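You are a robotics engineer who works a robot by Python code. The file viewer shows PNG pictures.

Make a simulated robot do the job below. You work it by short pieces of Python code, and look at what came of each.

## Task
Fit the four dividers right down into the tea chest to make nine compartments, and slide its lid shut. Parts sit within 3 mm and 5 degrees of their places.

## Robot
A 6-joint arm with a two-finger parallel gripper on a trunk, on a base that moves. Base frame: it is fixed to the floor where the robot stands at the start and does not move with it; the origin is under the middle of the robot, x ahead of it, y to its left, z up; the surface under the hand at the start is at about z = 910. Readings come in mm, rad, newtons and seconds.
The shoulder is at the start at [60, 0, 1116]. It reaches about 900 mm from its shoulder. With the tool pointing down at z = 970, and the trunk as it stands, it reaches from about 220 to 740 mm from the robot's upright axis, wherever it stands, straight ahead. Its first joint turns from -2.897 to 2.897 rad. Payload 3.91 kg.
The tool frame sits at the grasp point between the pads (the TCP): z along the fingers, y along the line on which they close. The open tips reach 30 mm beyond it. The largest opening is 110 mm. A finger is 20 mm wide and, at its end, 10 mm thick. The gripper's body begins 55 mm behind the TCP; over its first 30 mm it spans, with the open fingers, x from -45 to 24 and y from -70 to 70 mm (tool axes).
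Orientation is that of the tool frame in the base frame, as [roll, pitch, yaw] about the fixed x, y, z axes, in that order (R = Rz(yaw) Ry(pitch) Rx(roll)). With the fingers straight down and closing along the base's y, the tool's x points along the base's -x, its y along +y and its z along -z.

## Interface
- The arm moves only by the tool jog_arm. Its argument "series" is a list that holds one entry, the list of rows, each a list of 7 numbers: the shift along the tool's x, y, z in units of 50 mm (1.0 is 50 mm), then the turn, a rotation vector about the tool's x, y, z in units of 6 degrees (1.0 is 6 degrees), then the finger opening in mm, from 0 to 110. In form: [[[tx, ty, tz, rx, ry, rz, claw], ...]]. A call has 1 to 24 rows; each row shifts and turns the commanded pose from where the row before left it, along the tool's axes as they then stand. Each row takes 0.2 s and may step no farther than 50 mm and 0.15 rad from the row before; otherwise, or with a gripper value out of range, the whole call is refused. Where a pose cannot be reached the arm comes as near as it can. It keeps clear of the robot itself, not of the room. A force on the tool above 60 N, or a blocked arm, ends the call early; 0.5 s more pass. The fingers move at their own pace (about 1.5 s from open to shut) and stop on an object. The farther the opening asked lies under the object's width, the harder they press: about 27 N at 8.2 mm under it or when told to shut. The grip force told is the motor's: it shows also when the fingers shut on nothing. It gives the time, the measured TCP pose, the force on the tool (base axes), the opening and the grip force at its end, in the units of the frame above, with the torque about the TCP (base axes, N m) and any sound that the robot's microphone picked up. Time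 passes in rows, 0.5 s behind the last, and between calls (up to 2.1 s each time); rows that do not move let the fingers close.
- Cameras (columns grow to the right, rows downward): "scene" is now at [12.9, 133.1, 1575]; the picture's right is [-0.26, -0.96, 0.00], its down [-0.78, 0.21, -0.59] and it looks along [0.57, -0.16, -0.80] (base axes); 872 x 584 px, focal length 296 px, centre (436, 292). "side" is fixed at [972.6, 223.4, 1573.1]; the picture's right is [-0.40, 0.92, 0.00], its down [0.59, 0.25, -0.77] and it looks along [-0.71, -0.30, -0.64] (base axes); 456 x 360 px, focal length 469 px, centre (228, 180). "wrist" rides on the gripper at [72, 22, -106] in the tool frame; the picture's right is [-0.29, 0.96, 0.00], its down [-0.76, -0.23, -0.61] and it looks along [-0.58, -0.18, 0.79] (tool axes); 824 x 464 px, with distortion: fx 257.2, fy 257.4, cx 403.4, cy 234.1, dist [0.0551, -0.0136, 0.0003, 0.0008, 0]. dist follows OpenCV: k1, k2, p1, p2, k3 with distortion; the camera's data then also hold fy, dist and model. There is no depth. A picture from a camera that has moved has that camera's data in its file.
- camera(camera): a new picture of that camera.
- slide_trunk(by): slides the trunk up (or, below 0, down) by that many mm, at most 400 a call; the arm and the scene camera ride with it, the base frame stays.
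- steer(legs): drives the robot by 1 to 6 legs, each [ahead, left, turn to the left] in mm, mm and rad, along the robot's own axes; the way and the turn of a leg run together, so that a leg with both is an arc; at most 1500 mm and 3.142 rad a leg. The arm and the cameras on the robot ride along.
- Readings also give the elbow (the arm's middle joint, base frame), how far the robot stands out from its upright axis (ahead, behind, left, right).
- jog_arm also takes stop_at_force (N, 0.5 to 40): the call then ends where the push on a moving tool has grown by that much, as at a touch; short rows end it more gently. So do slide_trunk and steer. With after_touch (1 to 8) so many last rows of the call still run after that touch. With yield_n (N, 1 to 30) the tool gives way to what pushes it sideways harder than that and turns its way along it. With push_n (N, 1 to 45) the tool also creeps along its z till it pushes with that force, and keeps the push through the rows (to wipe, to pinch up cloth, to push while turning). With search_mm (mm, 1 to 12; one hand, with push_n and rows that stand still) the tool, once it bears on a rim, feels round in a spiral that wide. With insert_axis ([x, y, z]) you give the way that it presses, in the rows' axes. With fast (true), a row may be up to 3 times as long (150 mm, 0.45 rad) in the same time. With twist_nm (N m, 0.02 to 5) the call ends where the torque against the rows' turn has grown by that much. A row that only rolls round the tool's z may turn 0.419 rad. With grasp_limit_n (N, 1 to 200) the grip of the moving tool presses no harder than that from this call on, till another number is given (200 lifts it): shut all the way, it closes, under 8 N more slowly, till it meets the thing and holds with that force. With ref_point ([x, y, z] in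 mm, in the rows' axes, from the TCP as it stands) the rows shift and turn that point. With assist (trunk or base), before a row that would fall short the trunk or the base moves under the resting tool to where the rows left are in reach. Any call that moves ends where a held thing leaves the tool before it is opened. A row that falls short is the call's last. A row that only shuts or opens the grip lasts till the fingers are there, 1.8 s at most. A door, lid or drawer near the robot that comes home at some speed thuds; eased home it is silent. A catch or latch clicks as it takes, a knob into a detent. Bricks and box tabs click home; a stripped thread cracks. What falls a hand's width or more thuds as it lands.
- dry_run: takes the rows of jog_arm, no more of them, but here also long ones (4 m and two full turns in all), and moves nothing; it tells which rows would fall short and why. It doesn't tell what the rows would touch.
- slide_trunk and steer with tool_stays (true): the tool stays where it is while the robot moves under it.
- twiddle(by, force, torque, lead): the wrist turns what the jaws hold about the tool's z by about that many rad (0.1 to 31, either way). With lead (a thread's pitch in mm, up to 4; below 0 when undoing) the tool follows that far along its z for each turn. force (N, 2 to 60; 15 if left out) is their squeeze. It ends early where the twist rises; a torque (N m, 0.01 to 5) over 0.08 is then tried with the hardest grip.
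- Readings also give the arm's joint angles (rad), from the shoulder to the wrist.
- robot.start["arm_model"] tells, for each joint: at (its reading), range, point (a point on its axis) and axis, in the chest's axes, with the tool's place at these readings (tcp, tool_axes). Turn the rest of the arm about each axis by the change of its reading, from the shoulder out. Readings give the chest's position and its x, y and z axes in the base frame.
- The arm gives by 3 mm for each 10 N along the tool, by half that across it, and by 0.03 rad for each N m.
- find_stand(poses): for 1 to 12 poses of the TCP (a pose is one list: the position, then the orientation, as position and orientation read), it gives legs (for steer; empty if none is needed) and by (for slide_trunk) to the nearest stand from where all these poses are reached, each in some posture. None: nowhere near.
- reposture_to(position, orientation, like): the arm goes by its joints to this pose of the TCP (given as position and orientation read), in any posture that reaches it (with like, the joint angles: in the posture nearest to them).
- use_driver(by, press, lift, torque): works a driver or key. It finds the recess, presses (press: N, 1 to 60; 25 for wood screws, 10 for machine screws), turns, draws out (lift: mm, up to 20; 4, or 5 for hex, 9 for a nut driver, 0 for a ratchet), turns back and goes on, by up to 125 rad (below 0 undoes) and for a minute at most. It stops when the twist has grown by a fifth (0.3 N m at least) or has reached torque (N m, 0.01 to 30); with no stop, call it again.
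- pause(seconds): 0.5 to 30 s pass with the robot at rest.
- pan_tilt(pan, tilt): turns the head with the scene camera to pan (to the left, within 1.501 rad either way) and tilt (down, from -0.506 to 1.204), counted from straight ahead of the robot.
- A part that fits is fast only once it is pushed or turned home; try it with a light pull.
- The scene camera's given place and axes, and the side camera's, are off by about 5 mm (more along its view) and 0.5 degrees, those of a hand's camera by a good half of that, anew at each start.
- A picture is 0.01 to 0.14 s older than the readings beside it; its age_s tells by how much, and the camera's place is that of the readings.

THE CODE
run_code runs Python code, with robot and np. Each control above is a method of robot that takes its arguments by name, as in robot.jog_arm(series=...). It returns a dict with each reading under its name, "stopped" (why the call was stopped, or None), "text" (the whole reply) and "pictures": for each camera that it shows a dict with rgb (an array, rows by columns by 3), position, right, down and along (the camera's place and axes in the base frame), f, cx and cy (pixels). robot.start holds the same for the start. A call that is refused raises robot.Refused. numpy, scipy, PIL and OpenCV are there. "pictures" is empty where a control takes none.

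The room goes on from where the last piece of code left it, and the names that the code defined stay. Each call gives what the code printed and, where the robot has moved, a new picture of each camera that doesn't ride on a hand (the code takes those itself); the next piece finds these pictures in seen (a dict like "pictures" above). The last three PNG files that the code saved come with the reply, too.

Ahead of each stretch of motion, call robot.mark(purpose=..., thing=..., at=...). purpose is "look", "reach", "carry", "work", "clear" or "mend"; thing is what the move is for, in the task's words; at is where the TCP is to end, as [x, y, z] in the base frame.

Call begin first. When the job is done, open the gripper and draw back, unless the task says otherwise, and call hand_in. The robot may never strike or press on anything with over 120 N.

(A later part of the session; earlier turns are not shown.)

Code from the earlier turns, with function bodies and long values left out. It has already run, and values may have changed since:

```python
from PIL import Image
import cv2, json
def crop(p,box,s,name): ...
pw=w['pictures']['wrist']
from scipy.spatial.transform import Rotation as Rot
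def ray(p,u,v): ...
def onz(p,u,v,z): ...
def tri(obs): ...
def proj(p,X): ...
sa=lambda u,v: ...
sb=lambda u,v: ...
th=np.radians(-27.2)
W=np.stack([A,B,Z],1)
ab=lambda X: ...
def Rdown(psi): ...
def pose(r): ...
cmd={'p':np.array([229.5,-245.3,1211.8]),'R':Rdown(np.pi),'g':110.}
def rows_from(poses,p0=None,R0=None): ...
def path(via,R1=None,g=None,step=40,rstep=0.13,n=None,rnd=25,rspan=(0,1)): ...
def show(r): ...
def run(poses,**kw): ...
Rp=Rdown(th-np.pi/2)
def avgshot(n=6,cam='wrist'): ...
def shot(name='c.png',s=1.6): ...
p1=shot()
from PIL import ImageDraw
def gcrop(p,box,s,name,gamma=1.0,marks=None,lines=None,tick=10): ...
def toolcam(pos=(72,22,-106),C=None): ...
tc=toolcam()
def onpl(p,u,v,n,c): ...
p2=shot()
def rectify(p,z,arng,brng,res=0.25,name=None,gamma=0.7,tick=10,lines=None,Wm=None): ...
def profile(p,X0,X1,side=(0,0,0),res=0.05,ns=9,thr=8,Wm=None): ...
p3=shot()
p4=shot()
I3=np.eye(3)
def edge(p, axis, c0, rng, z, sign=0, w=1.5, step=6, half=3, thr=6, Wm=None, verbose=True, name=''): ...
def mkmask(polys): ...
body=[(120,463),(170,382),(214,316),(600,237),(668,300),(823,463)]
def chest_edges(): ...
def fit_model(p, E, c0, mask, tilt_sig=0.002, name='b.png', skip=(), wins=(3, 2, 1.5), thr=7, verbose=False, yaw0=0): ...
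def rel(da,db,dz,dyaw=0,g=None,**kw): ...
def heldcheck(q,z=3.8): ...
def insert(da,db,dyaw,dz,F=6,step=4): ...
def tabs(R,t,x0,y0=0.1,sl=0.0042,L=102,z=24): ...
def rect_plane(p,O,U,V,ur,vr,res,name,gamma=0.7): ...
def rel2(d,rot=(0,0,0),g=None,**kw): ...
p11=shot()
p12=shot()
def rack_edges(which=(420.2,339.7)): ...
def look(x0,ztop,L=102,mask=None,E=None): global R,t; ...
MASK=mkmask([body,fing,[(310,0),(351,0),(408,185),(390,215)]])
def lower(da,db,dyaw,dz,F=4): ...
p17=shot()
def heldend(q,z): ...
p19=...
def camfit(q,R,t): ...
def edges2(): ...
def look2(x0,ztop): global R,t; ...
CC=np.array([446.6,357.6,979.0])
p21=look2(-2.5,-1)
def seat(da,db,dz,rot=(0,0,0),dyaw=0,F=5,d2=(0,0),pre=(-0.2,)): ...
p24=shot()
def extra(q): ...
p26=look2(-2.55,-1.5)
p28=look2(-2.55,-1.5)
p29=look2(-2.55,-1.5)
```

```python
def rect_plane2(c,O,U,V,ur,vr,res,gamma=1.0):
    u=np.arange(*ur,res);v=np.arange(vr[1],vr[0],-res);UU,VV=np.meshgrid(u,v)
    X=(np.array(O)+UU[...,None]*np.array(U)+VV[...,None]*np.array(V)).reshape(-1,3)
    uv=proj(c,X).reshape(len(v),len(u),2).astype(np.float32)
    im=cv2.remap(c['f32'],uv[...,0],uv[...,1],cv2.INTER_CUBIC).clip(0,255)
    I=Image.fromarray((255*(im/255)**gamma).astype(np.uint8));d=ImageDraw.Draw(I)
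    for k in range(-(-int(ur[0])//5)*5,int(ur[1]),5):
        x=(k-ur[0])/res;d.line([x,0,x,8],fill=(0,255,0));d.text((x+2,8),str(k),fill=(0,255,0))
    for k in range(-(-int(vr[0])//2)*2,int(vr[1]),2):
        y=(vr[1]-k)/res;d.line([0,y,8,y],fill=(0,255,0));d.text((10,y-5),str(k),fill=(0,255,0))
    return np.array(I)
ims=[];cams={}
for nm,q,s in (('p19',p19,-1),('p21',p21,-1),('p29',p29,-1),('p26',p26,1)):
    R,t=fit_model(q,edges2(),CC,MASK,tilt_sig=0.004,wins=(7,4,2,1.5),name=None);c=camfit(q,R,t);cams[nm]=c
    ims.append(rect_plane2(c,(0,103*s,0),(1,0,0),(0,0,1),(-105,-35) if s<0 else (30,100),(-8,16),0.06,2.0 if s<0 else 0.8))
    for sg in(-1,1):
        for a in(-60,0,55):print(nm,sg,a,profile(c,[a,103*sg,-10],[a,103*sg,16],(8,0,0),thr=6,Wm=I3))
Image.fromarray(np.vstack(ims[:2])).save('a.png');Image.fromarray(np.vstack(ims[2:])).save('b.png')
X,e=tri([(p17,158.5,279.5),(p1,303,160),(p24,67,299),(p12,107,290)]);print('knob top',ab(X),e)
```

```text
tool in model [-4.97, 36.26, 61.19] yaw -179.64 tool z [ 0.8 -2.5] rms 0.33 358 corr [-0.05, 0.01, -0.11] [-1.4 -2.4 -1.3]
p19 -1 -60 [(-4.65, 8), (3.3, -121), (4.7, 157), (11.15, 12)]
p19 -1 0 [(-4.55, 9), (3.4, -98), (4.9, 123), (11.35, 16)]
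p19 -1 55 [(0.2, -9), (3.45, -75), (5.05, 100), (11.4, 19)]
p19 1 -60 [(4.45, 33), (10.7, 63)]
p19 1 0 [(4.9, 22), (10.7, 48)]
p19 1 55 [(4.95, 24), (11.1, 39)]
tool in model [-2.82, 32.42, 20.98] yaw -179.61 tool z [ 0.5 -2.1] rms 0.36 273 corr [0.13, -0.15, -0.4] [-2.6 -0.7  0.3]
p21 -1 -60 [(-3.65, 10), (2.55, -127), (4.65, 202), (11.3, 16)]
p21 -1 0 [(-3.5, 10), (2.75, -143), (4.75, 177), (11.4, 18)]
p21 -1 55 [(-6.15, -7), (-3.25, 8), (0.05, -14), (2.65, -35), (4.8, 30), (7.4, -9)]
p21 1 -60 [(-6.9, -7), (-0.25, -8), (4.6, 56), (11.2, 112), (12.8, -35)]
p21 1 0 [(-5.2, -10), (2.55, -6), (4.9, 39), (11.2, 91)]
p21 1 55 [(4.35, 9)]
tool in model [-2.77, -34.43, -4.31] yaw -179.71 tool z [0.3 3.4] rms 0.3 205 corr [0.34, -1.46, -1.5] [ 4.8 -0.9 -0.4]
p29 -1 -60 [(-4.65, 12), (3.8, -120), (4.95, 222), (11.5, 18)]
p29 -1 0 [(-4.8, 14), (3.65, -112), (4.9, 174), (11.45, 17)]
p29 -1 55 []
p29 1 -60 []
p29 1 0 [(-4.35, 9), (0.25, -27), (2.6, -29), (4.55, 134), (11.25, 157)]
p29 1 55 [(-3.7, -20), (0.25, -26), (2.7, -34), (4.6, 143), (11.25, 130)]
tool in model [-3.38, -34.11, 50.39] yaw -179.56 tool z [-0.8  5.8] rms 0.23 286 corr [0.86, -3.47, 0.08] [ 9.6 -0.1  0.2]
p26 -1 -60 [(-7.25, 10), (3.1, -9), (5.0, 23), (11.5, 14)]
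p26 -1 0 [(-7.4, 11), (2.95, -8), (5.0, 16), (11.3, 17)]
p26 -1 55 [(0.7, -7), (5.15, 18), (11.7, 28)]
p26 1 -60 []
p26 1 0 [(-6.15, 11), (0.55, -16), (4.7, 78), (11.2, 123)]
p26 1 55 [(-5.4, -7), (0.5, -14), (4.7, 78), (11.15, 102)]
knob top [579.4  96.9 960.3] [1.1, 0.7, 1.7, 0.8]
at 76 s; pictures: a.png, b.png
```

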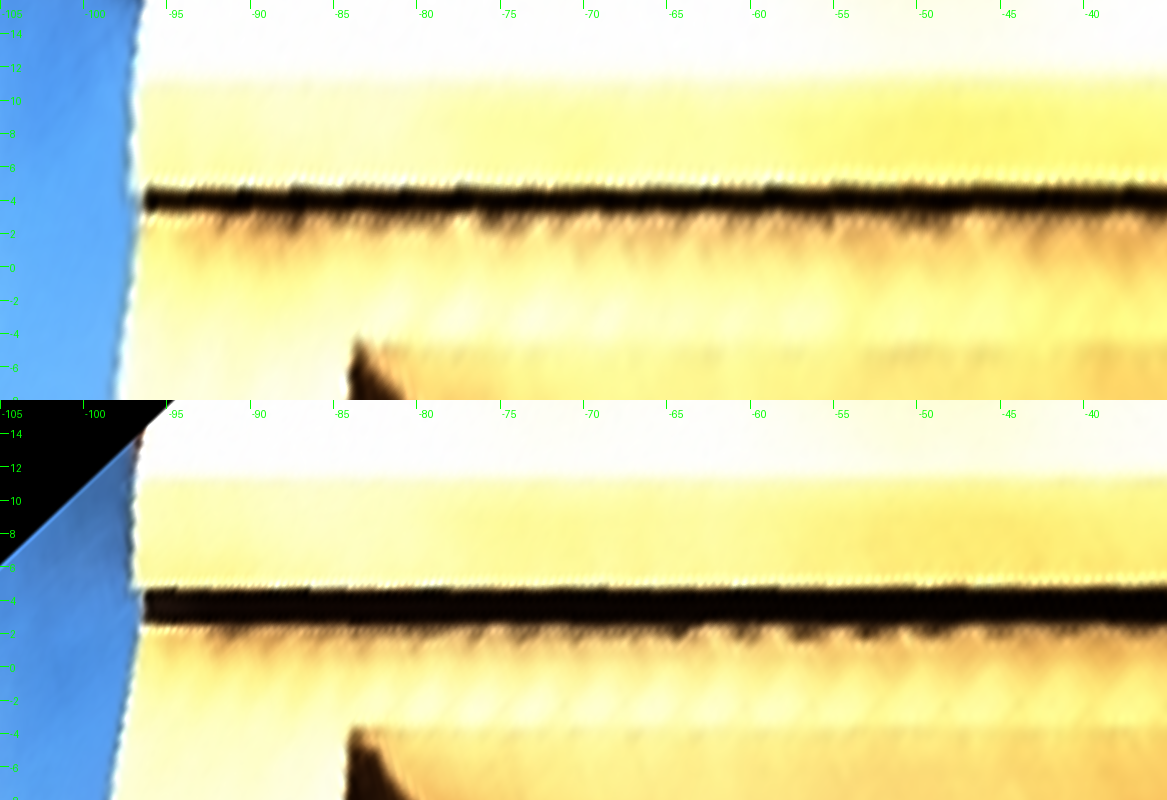

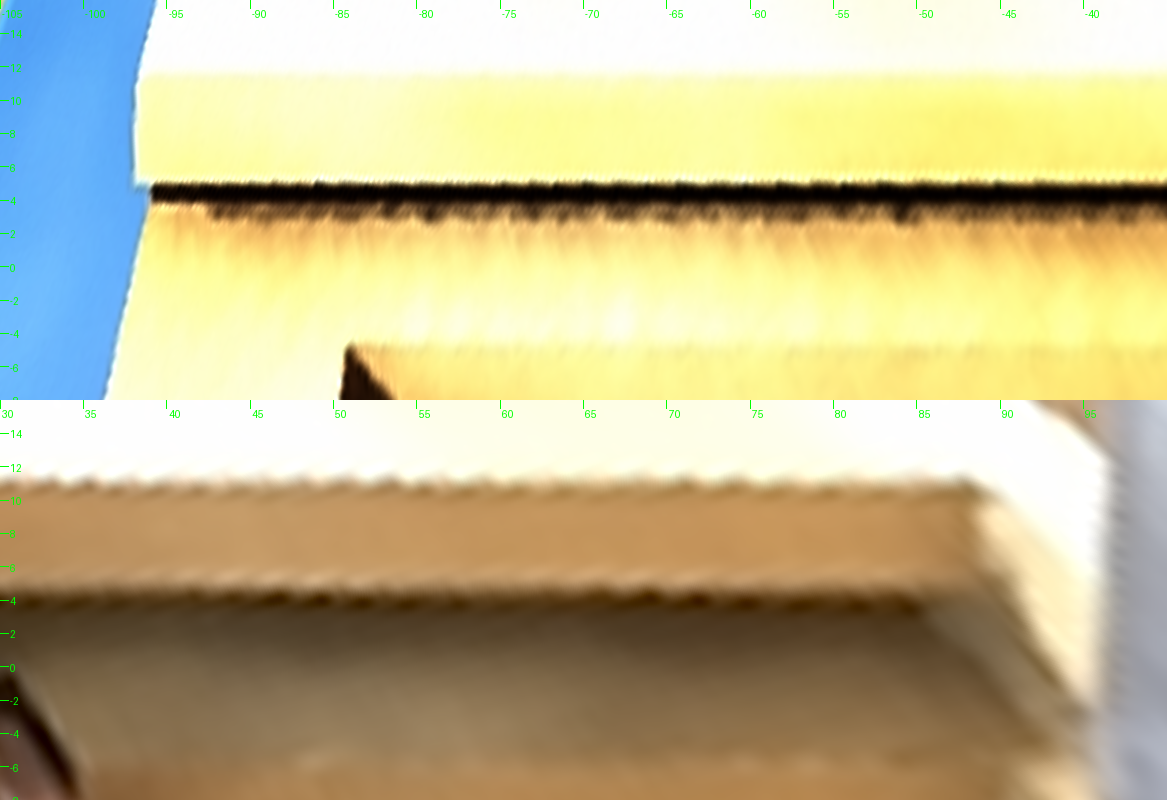

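```python
cmd['p'][2]=974.9
robot.mark(purpose='clear',thing='second short divider',at=(cmd['p']+[0,0,75]).tolist())
r=run([(cmd['p'],cmd['R'],20)])
robot.mark(purpose='reach',thing='lid',at=(W@[581,96,970]).tolist())
ps=path([cmd['p']+[0,0,80],W@[581,96,1060]],Rp,20,step=36,rnd=28,rspan=(0.2,1))
ps=[(q,Q,20 if q[2]<1025 else 40) for q,Q,g in ps]
r=run(ps)
p30=shot()
print(ab(p30['position']))
rectify(p30,938,(480,685),(-20,215),0.2,'a.png',1.0);
sd=avgshot(6,'side');gcrop(sd,(170,225,380,360),6,'b.png')
```

```text
t 76.1 stopped None | ab [443.  327.3 974. ] cmd [443.3 325.2 974.9] rot err(deg,ab) [-0.21, 0.06, 0.09] | F [ 0.2 -0.2 -0.2] T [0.02, 0.02, -0.01] gap 19.3 0.2
t 80.4 stopped None | ab [ 582.1   96.3 1060.9] cmd [ 581.   96. 1060.] rot err(deg,ab) [0.0, 0.09, -0.14] | F [-1.  -0.4  0.2] T [-0.03, -0.0, 0.0] gap 40.9 0.0
[ 559.4   23.1 1166.8]
at 80 s; pictures: scene, side, c.png, a.png, b.png
```

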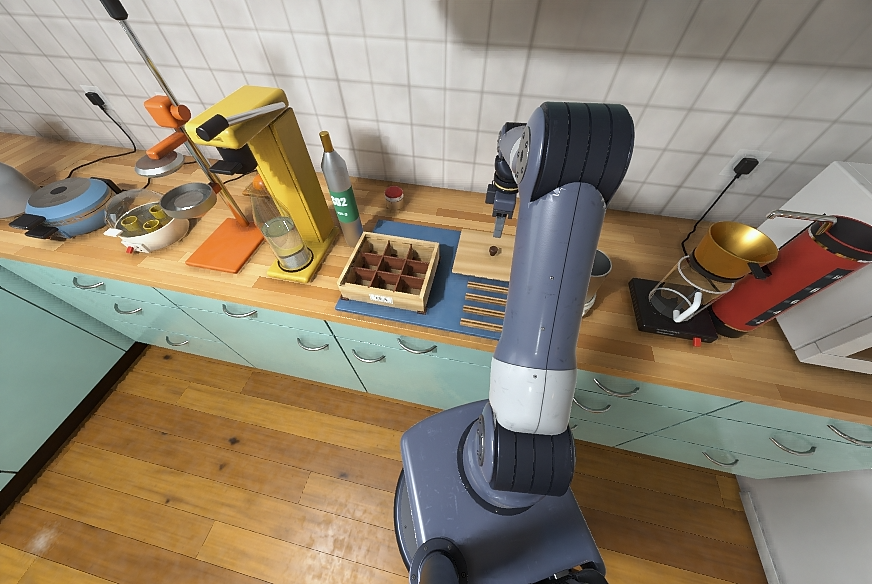

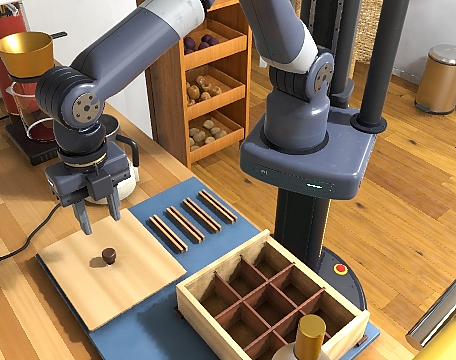

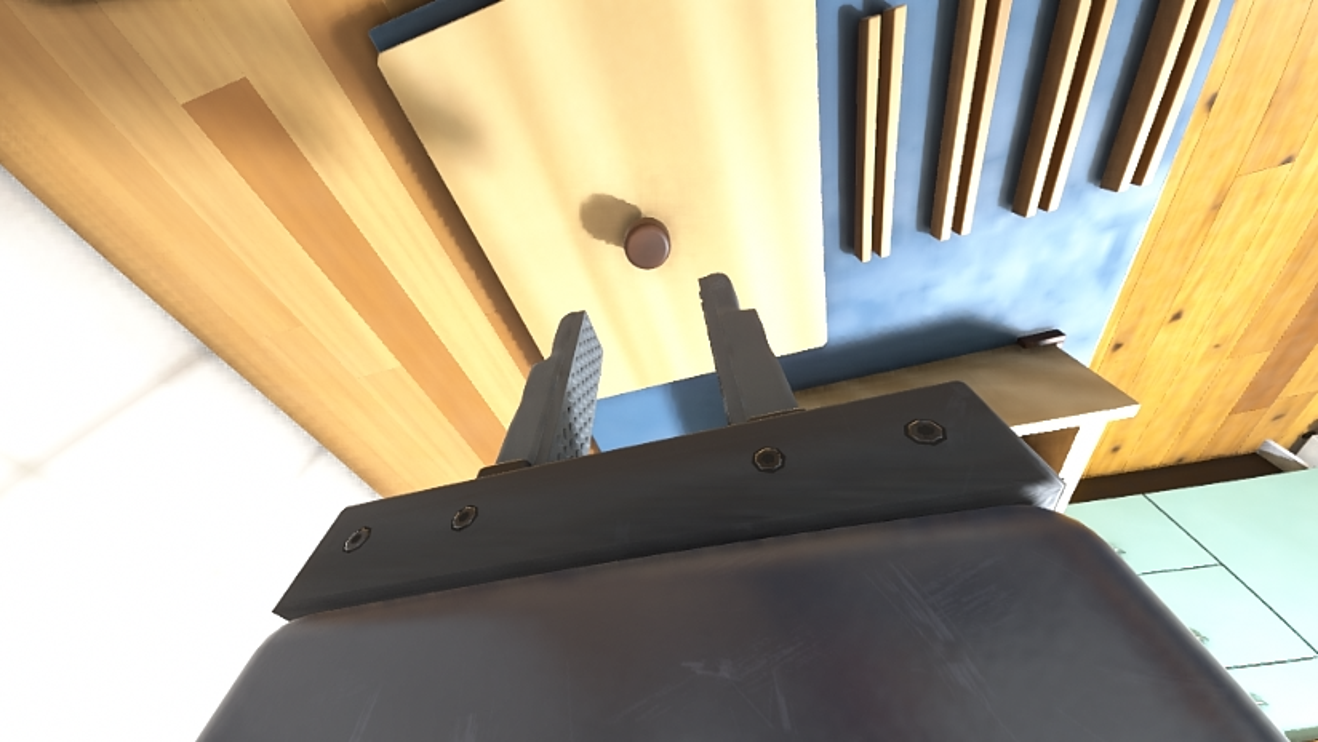

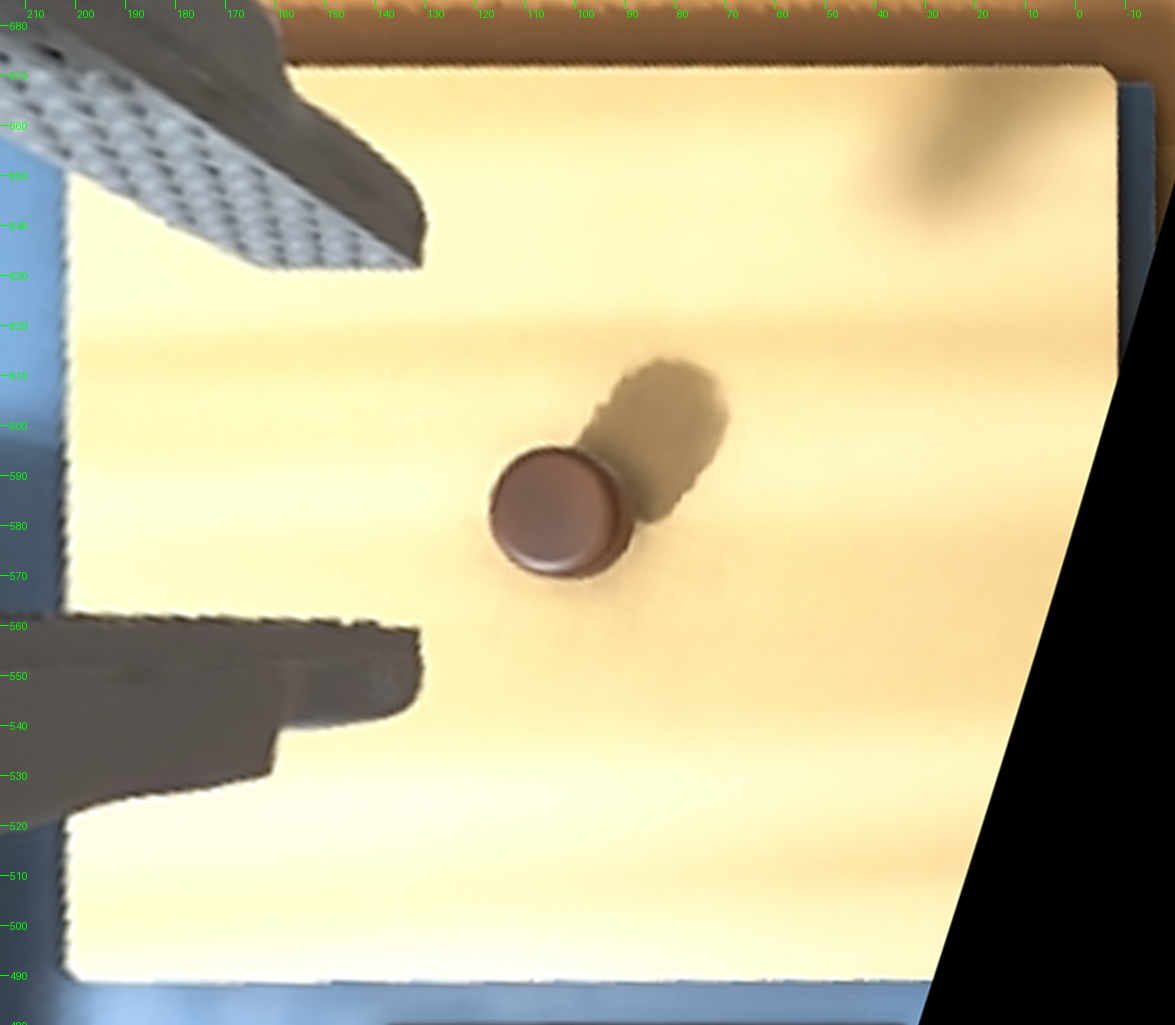

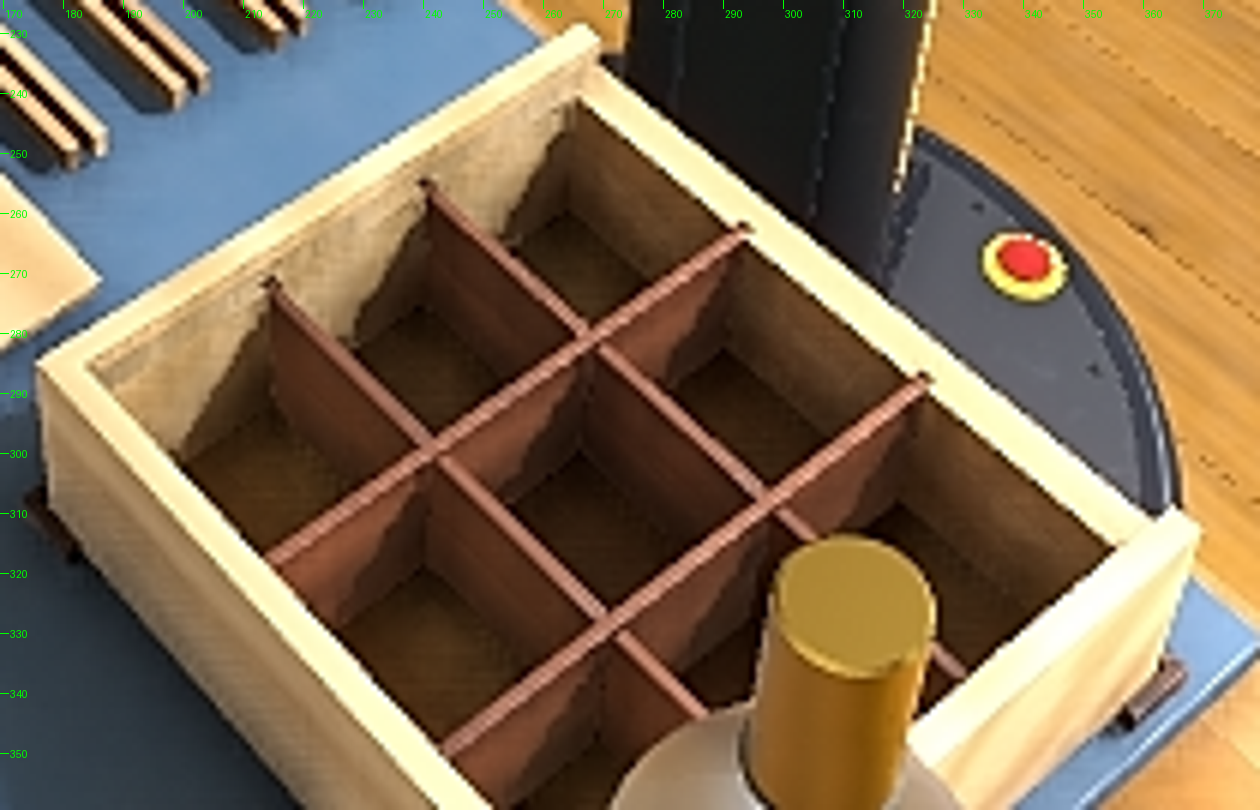

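```python
ps=path([W@[580.2,96,969.5]],Rp,40,step=24)
r=run(ps)
p31=shot()
def lid_edges():
    return [('lback',(92,-100,0),(92,100,0)),('lfront',(-92,-100,0),(-92,100,0)),('lright',(-87,-105.5,0),(87,-105.5,0)),('lright2',(40,-105.5,0),(87,-105.5,0)),('lleft',(-87,105.5,0),(87,105.5,0))]
fing2=[(300,295),(328,228),(352,194),(445,168),(475,192),(500,262)]
MASK2=mkmask([body,fing2])
LC=np.array([580.3,96.8,937.3])
for q in (p1,p2,p30,p31):
    R,t=fit_model(q,lid_edges(),LC,MASK2,tilt_sig=0.003,wins=(6,4,2,1.5),verbose=True);print(ab(q['cmd']['p'])-t)
```

```text
t 82.0 stopped None | ab [579.9  96.6 968.8] cmd [580.2  96.  969.5] rot err(deg,ab) [0.0, 0.21, -0.14] | F [-0.2 -0.2 -1.1] T [0.03, -0.03, -0.01] gap 40.9 0.2
{'lback': (-0.03, 80), 'lfront': (0.03, 64), 'lright': (0.01, 69), 'lright2': (0.02, 18), 'lleft': (-0.13, 22)}
tool in model [-127.33, -5.15, 213.84] yaw -90.06 tool z [-3.1 -0.2] rms 0.08 253 corr [-1.45, -0.45, 0.38] [-0.8 -1.  -2.1]
[582.3  96.9 936.2]
{'lback': (-0.11, 80), 'lfront': (0.05, 44), 'lright': (0.01, 65), 'lright2': (0.03, 17), 'lleft': (-0.15, 20)}
tool in model [-120.91, -4.12, 90.74] yaw -89.95 tool z [ 4.6 20. ] rms 0.46 226 corr [-1.07, -2.6, -2.02] [18.7 -2.2 -2.5]
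[581.4 100.1 939.3]
{'lback': (-0.03, 58), 'lfront': (0.02, 66), 'lright': (0.02, 21), 'lright2': (0.02, 18), 'lleft': (-0.28, 9)}
tool in model [0.36, -1.18, 124.08] yaw -90.13 tool z [-1.6 -1.1] rms 0.13 172 corr [-0.4, 0.33, 0.56] [-2.5 -1.7 -1.8]
[580.6  97.2 935.9]
{'lback': (-0.0, 57), 'lfront': (-0.0, 49), 'lright': (0.0, 12), 'lright2': (-0.0, 11)}
tool in model [-0.32, -0.88, 31.97] yaw -90.22 tool z [-2.2  1.3] rms 0.12 129 corr [0.16, -0.45, -0.77] [ 0.1  0.1 -1.6]
[580.5  96.9 937.5]
at 82 s; pictures: scene, side, c.png, b.png
```

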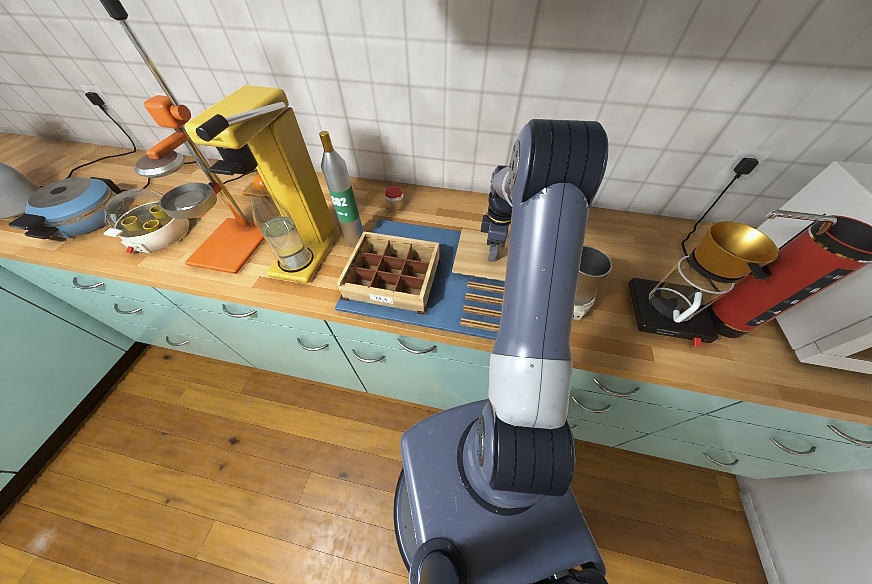

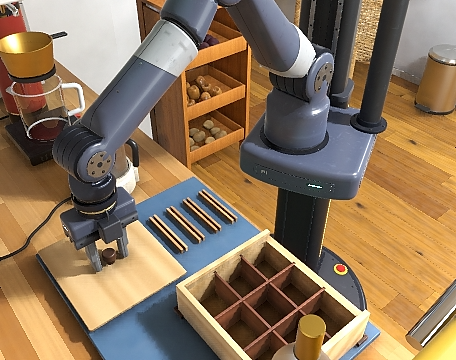

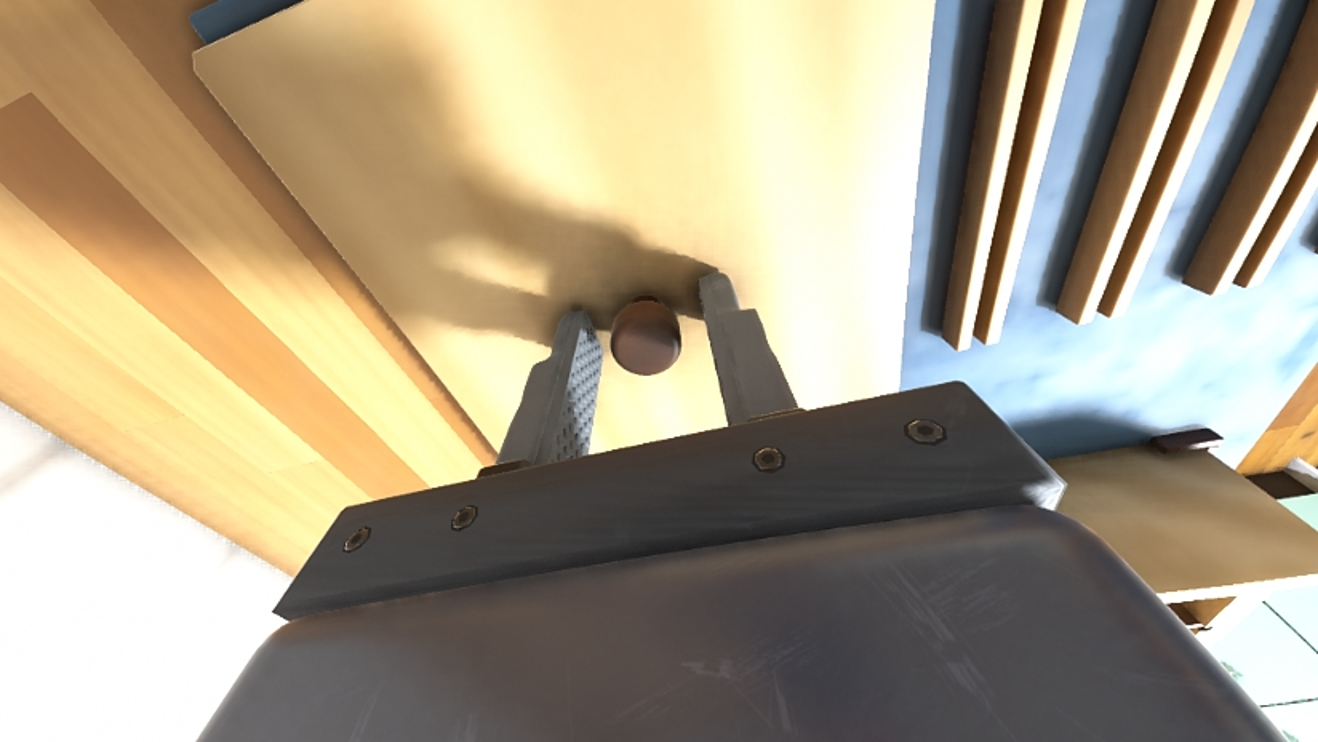

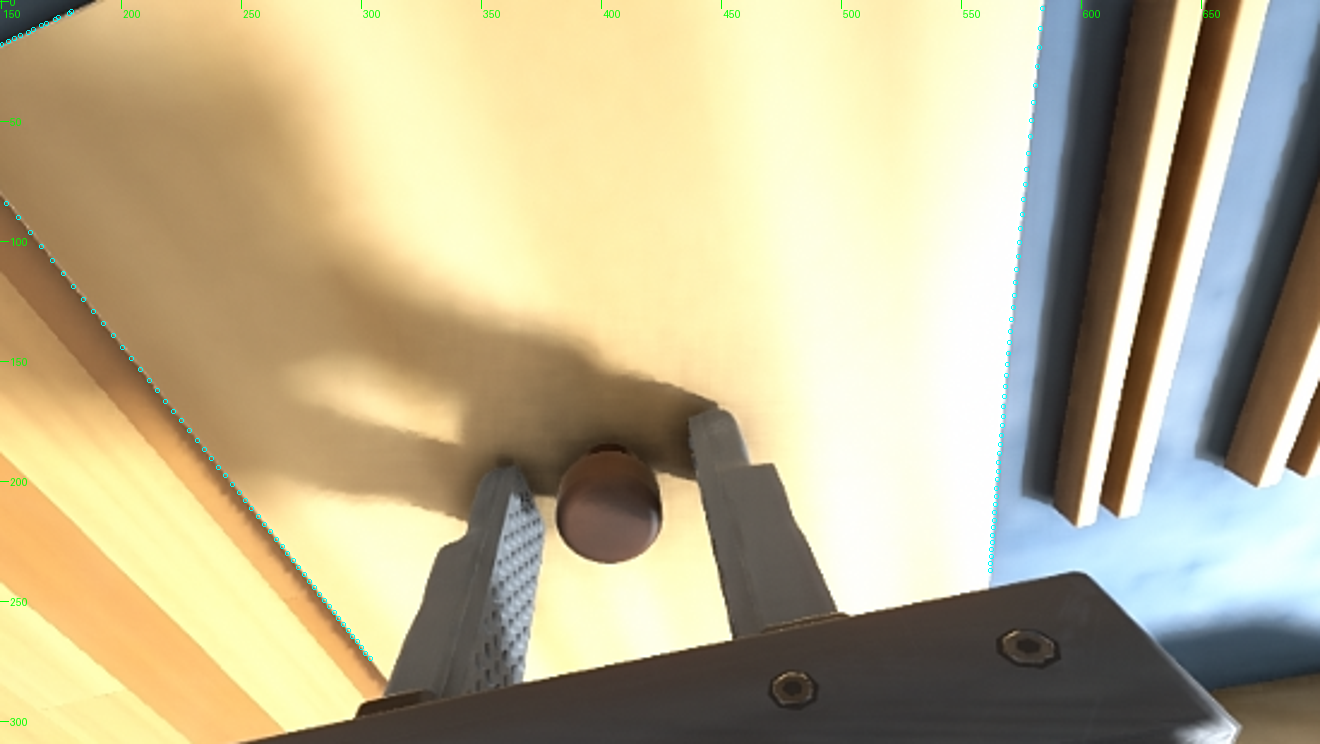

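```python
r=run([(cmd['p'],cmd['R'],0)])
p32=shot();Rl,tl=fit_model(p32,lid_edges(),LC,MASK2,tilt_sig=0.003,wins=(6,4,2,1.5))
if 20<r['finger_gap']<26:
    robot.mark(purpose='carry',thing='lid',at=(W@[258,356,1014.5]).tolist())
    Rk=Rdown(th+np.radians(-88.2))
    ps=path([cmd['p']+[0,0,85],W@[246,360,1052],W@[246,360,1020]],Rk,0,step=30,rnd=25,rspan=(0.2,0.9))
    d=robot.dry_run(series=[rows_from(ps)])['text'];print(len(ps),d)
    if 'every row' in d:
        r=run(ps);p33=shot()
```

```text
t 82.8 stopped None | ab [579.7  97.  969.3] cmd [580.2  96.  969.5] rot err(deg,ab) [0.0, 0.21, -0.14] | F [0.1 0.6 0.6] T [0.0, 0.04, 0.05] gap 22.8 26.8
tool in model [0.31, -0.6, 32.41] yaw -90.22 tool z [-2.7  1. ] rms 0.14 128 corr [0.94, -0.52, -0.78] [ 0.2  0.1 -1.7]
20 every row is in reach
t 87.9 stopped None | ab [ 247.2  361.7 1019.3] cmd [ 246.  360. 1020.] rot err(deg,ab) [-0.17, 0.09, -0.11] | F [-0.4 -0.8 -0.4] T [0.01, -0.0, 0.0] gap 22.8 26.7
at 88 s; pictures: scene, side, b.png, c.png
```

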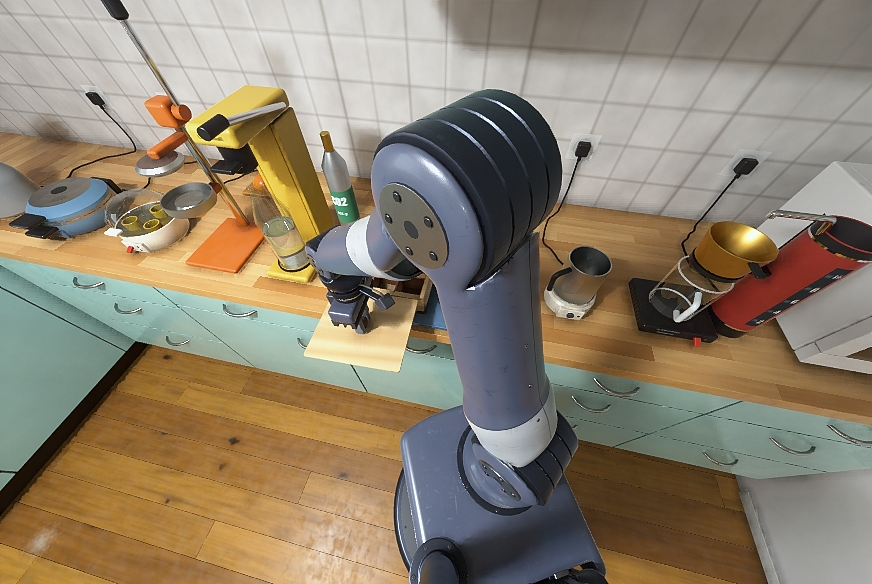

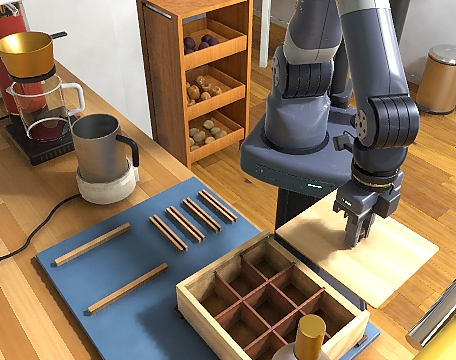

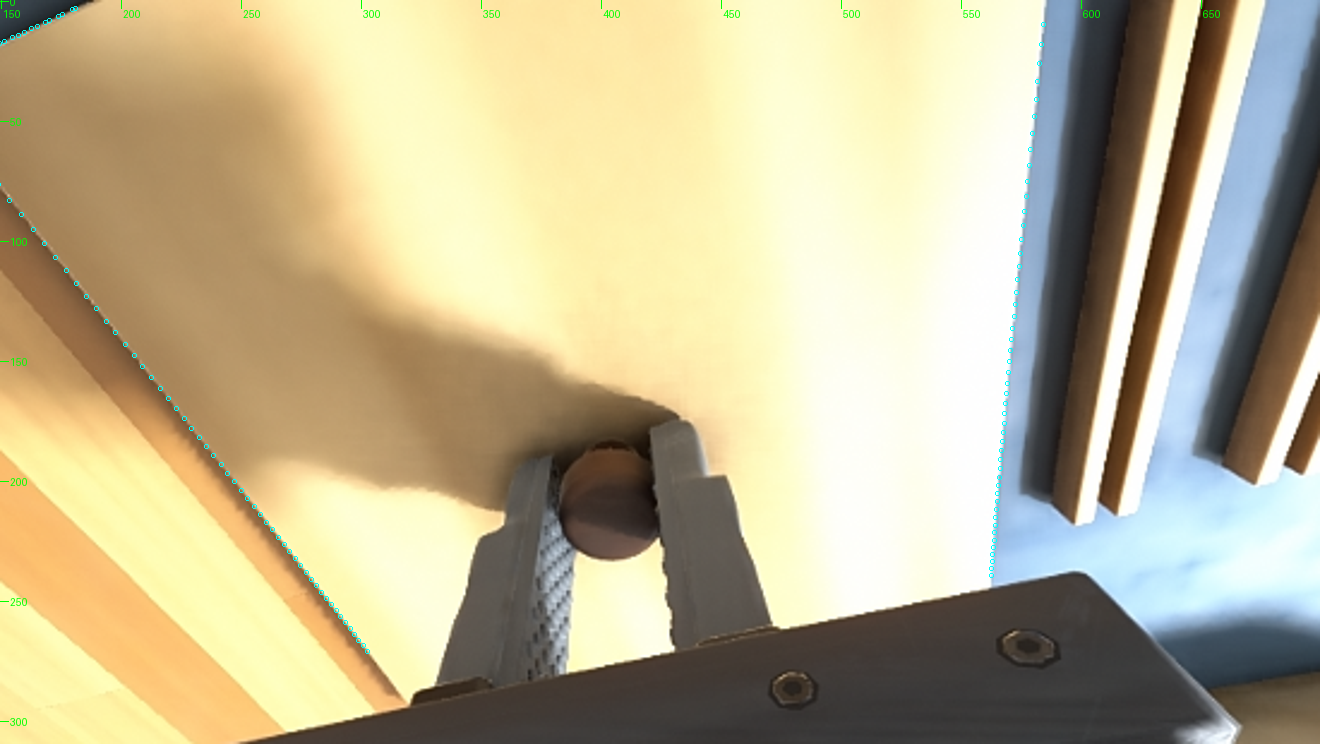

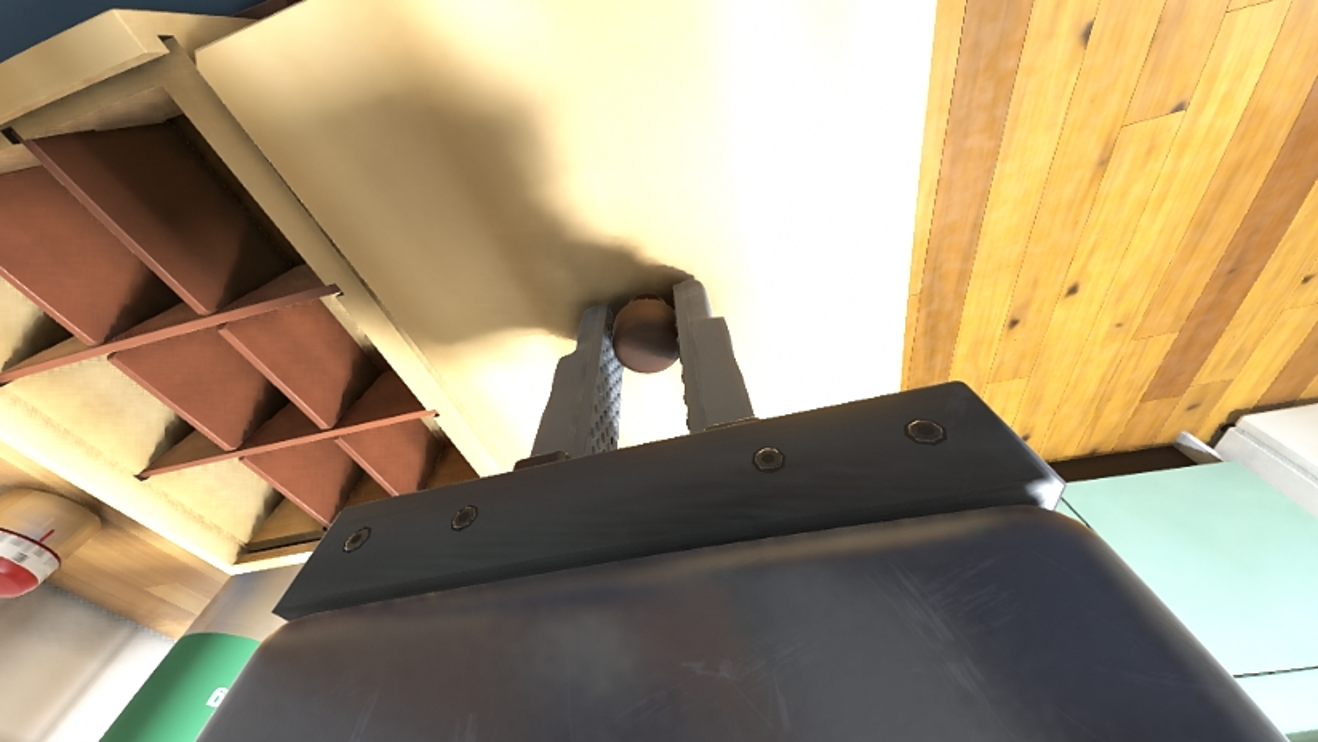

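```python
def edges3():
    E=[e for e in chest_edges() if e[0] in('front in','right in','left in','back out','right out','left out')]
    E+=[('right rim in',(-94,-103,11.2),(85,-103,11.2))]
    for lo,hi in [(-96,-38),(-28,28),(38,96)]:
        E+=[('dl1',(-26.5,lo,-2),(-26.5,hi,-2)),('dl2',(29.6,lo,-2),(29.6,hi,-2))]
    for lo,hi in [(-82,-32),(-24,24),(32,82)]:
        E+=[('ds1',(lo,-31.3,-2),(hi,-31.3,-2)),('ds2',(lo,34.8,-2),(hi,34.8,-2))]
    return E
CC=np.array([445,360.6,978.2])
def fit_lid(q,Rl,tl,ts=0.003,name=None,E=None):
    c=dict(q);c['position']=W@(Rl@tc['position']+tl)
    for k in('right','down','along'):c[k]=W@Rl@tc[k]
    return fit_model(c,E or lid_edges(),np.zeros(3),MASK2,tilt_sig=ts,wins=(4,2,1.5),name=name)
Rl0,tl0=Rl.copy(),tl.copy()
def lidrel(R,t,Rl,tl):
    M=R@Rl.T;o=t-M@tl
    print('lid centre(top)',o.round(2).tolist(),'rot deg',np.degrees(Rot.from_matrix(M).as_rotvec()).round(2).tolist())
    for nm,X in(('lead right',(92,-105.5,-4)),('lead left',(92,105.5,-4)),('rear right',(-92,-105.5,-4)),('rear left',(-92,105.5,-4))):print('  ',nm,(M@X+o).round(2).tolist())
R,t=fit_model(p33,edges3(),CC,MASK2,tilt_sig=0.003,wins=(5,3,2,1.5),verbose=True,name=None)
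for ts in(0.02,0.003):
    Rl,tl=fit_lid(p33,Rl0,tl0,ts);lidrel(R,t,Rl,tl)
def overlay(q,box=(60,0,170,75),s=12,name='a.png'):
    c=camfit(q,R,t);l=camfit(q,Rl,tl)
    mouth=[(-97,-90,0),(-97,-106,0),(-97,-106,4.9),(-97,-103,4.9),(-97,-103,11.2),(-97,-112,11.2)]
    gcrop(q,box,s,name,0.8,marks=list(proj(c,np.array(mouth,float)))+list(proj(l,np.array([(92,-102.5,0),(89,-105.5,0)]))),tick=5)
overlay(p33)
c=camfit(p33,R,t)
gcrop(p33,(0,0,330,380),3,'b.png',0.8,lines=[proj(c,np.linspace(a,b,10)) for n,a,b in edges3()],tick=50)
```

```text
{'front in': (-0.15, 58), 'right in': (0.05, 4), 'left in': (-0.22, 19), 'back out': (-0.13, 47), 'left out': (-0.45, 18), 'right rim in': (-0.38, 20), 'dl1': (0.31, 61), 'dl2': (-0.04, 56), 'ds1': (0.85, 52), 'ds2': (-0.12, 59)}
tool in model [-201.31, -0.28, 43.48] yaw -88.04 tool z [-4.7 -2.2] rms 0.44 394 corr [-3.31, 1.1, 1.02] [0.3 2.  3. ]
tool in model [-0.02, -0.74, 32.32] yaw -90.16 tool z [ 1.1 -0.7] rms 0.18 107 corr [-0.33, -0.14, -0.1] [-1.7 -3.8  1. ]
lid centre(top) [-201.5, 0.4, 11.17] rot deg [-0.08, 0.33, 2.13]
   lead right [-105.67, -101.61, 6.77]
   lead left [-113.51, 109.24, 6.49]
   rear right [-289.54, -108.45, 7.85]
   rear left [-297.38, 102.41, 7.56]
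tool in model [0.34, -0.8, 32.44] yaw -90.17 tool z [-2.6  0.1] rms 0.18 108 corr [0.02, -0.21, 0.02] [-0.8 -0.1  0.8]
lid centre(top) [-201.74, 0.43, 11.04] rot deg [-0.13, 0.12, 2.14]
   lead right [-105.87, -101.57, 7.08]
   lead left [-113.75, 109.28, 6.62]
   rear right [-289.75, -108.44, 7.47]
   rear left [-297.62, 102.42, 7.01]
at 88 s; pictures: a.png, b.png
```

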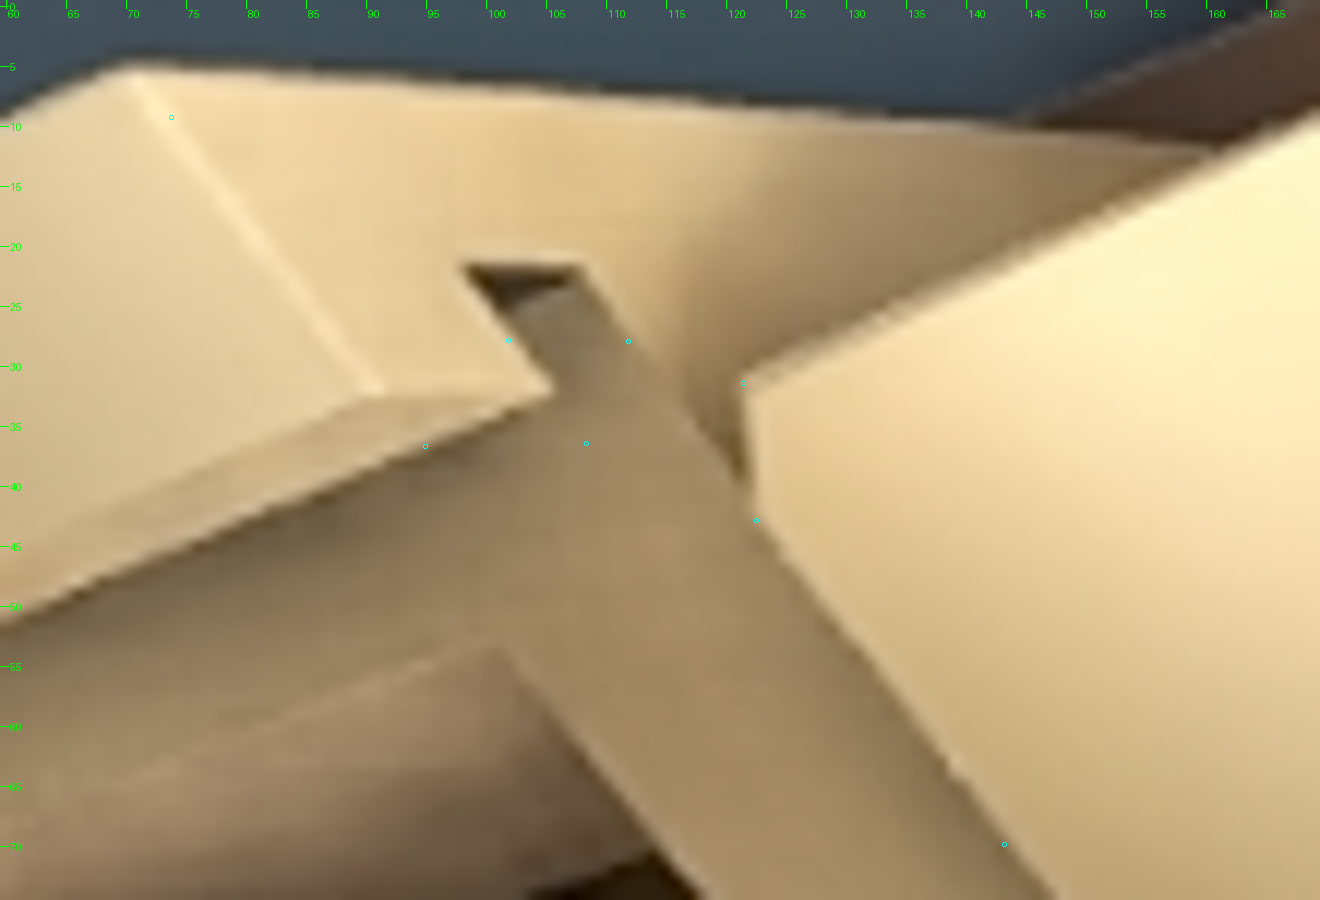

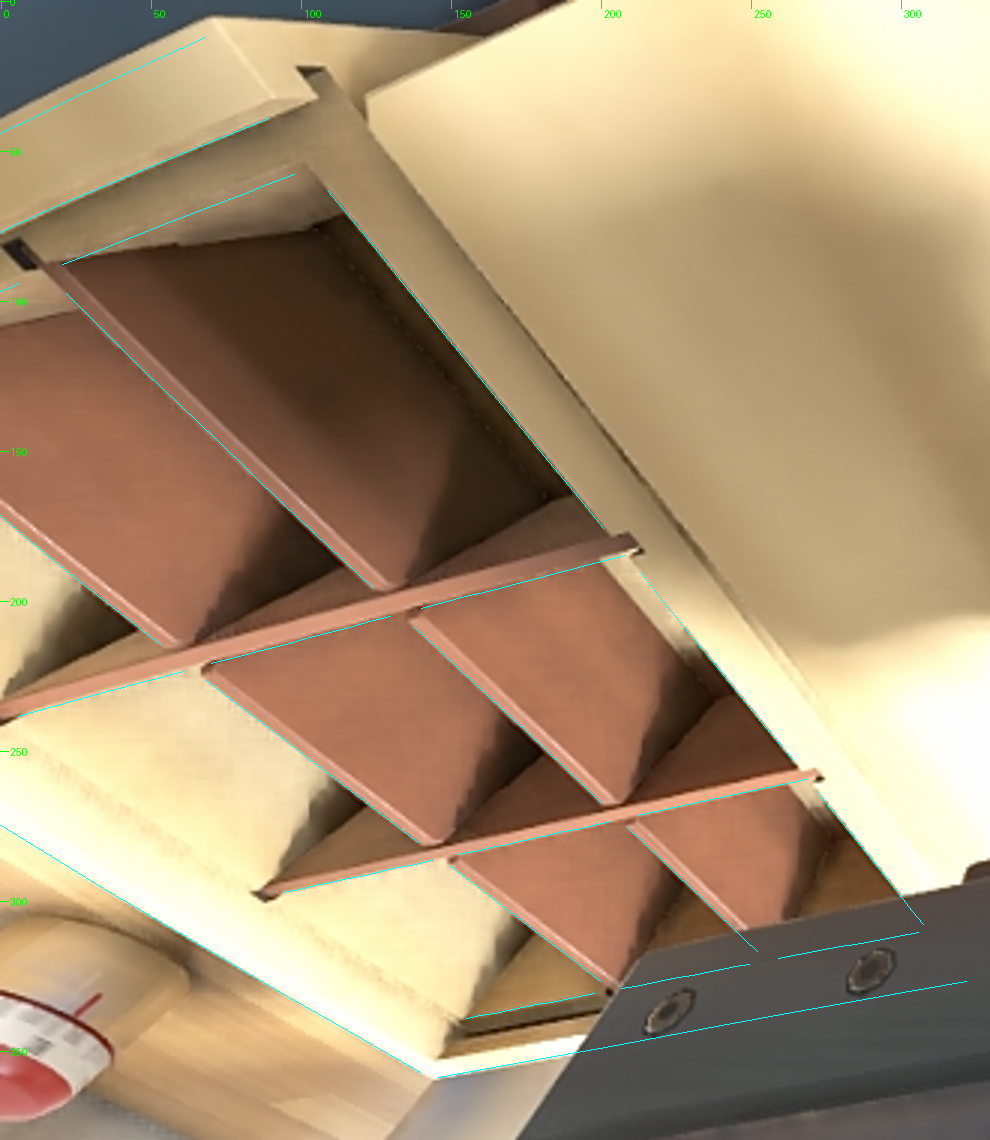

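```python
def edges4():
    E=[e for e in edges3() if e[0]!='right rim in']
    E+=[('lip low',(-95,-103,4.9),(60,-103,4.9)),('corner',(-97,-112,9),(-97,-112,-20))]
    return E
CC=np.array([447.3,358.2,977.8])
R,t=fit_model(p33,edges4(),CC,MASK2,tilt_sig=0.003,wins=(5,3,2,1.5),verbose=True,name=None)
lidrel(R,t,Rl,tl);overlay(p33)
c=camfit(p33,R,t)
gcrop(p33,(0,0,330,380),3,'b.png',0.8,lines=[proj(c,np.linspace(a,b,10)) for n,a,b in edges4()],tick=50)
for uv in [(97.5,21.3),(108.3,21.6),(105.8,32.2),(90.5,32.2),(70,5)]:print(onpl(c,*uv,[1,0,0],-97).round(2).tolist())
```

```text
{'front in': (-0.08, 58), 'right in': (-0.2, 2), 'left in': (0.05, 18), 'back out': (-0.05, 47), 'right out': (-0.08, 14), 'left out': (-0.13, 17), 'dl1': (0.18, 61), 'dl2': (-0.08, 56), 'ds1': (0.12, 53), 'ds2': (-0.09, 59), 'lip low': (0.08, 23), 'corner': (0.16, 11)}
tool in model [-200.02, 1.06, 41.34] yaw -88.19 tool z [ 0.6 -3.1] rms 0.22 419 corr [0.27, 0.04, -1.53] [-0.6 -3.3  0.4]
lid centre(top) [-200.29, 1.74, 8.9] rot deg [-0.18, -0.18, 1.99]
   lead right [-104.67, -100.51, 5.52]
   lead left [-111.99, 110.36, 4.83]
   rear right [-288.56, -106.9, 4.96]
   rear left [-295.88, 103.97, 4.27]
[-97.0, -106.87, 4.51]
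[-97.0, -106.88, -0.61]
[-97.0, -103.14, 4.48]
[-97.0, -103.18, 11.42]
[-97.0, -111.93, 11.21]
at 88 s; pictures: a.png, b.png
```

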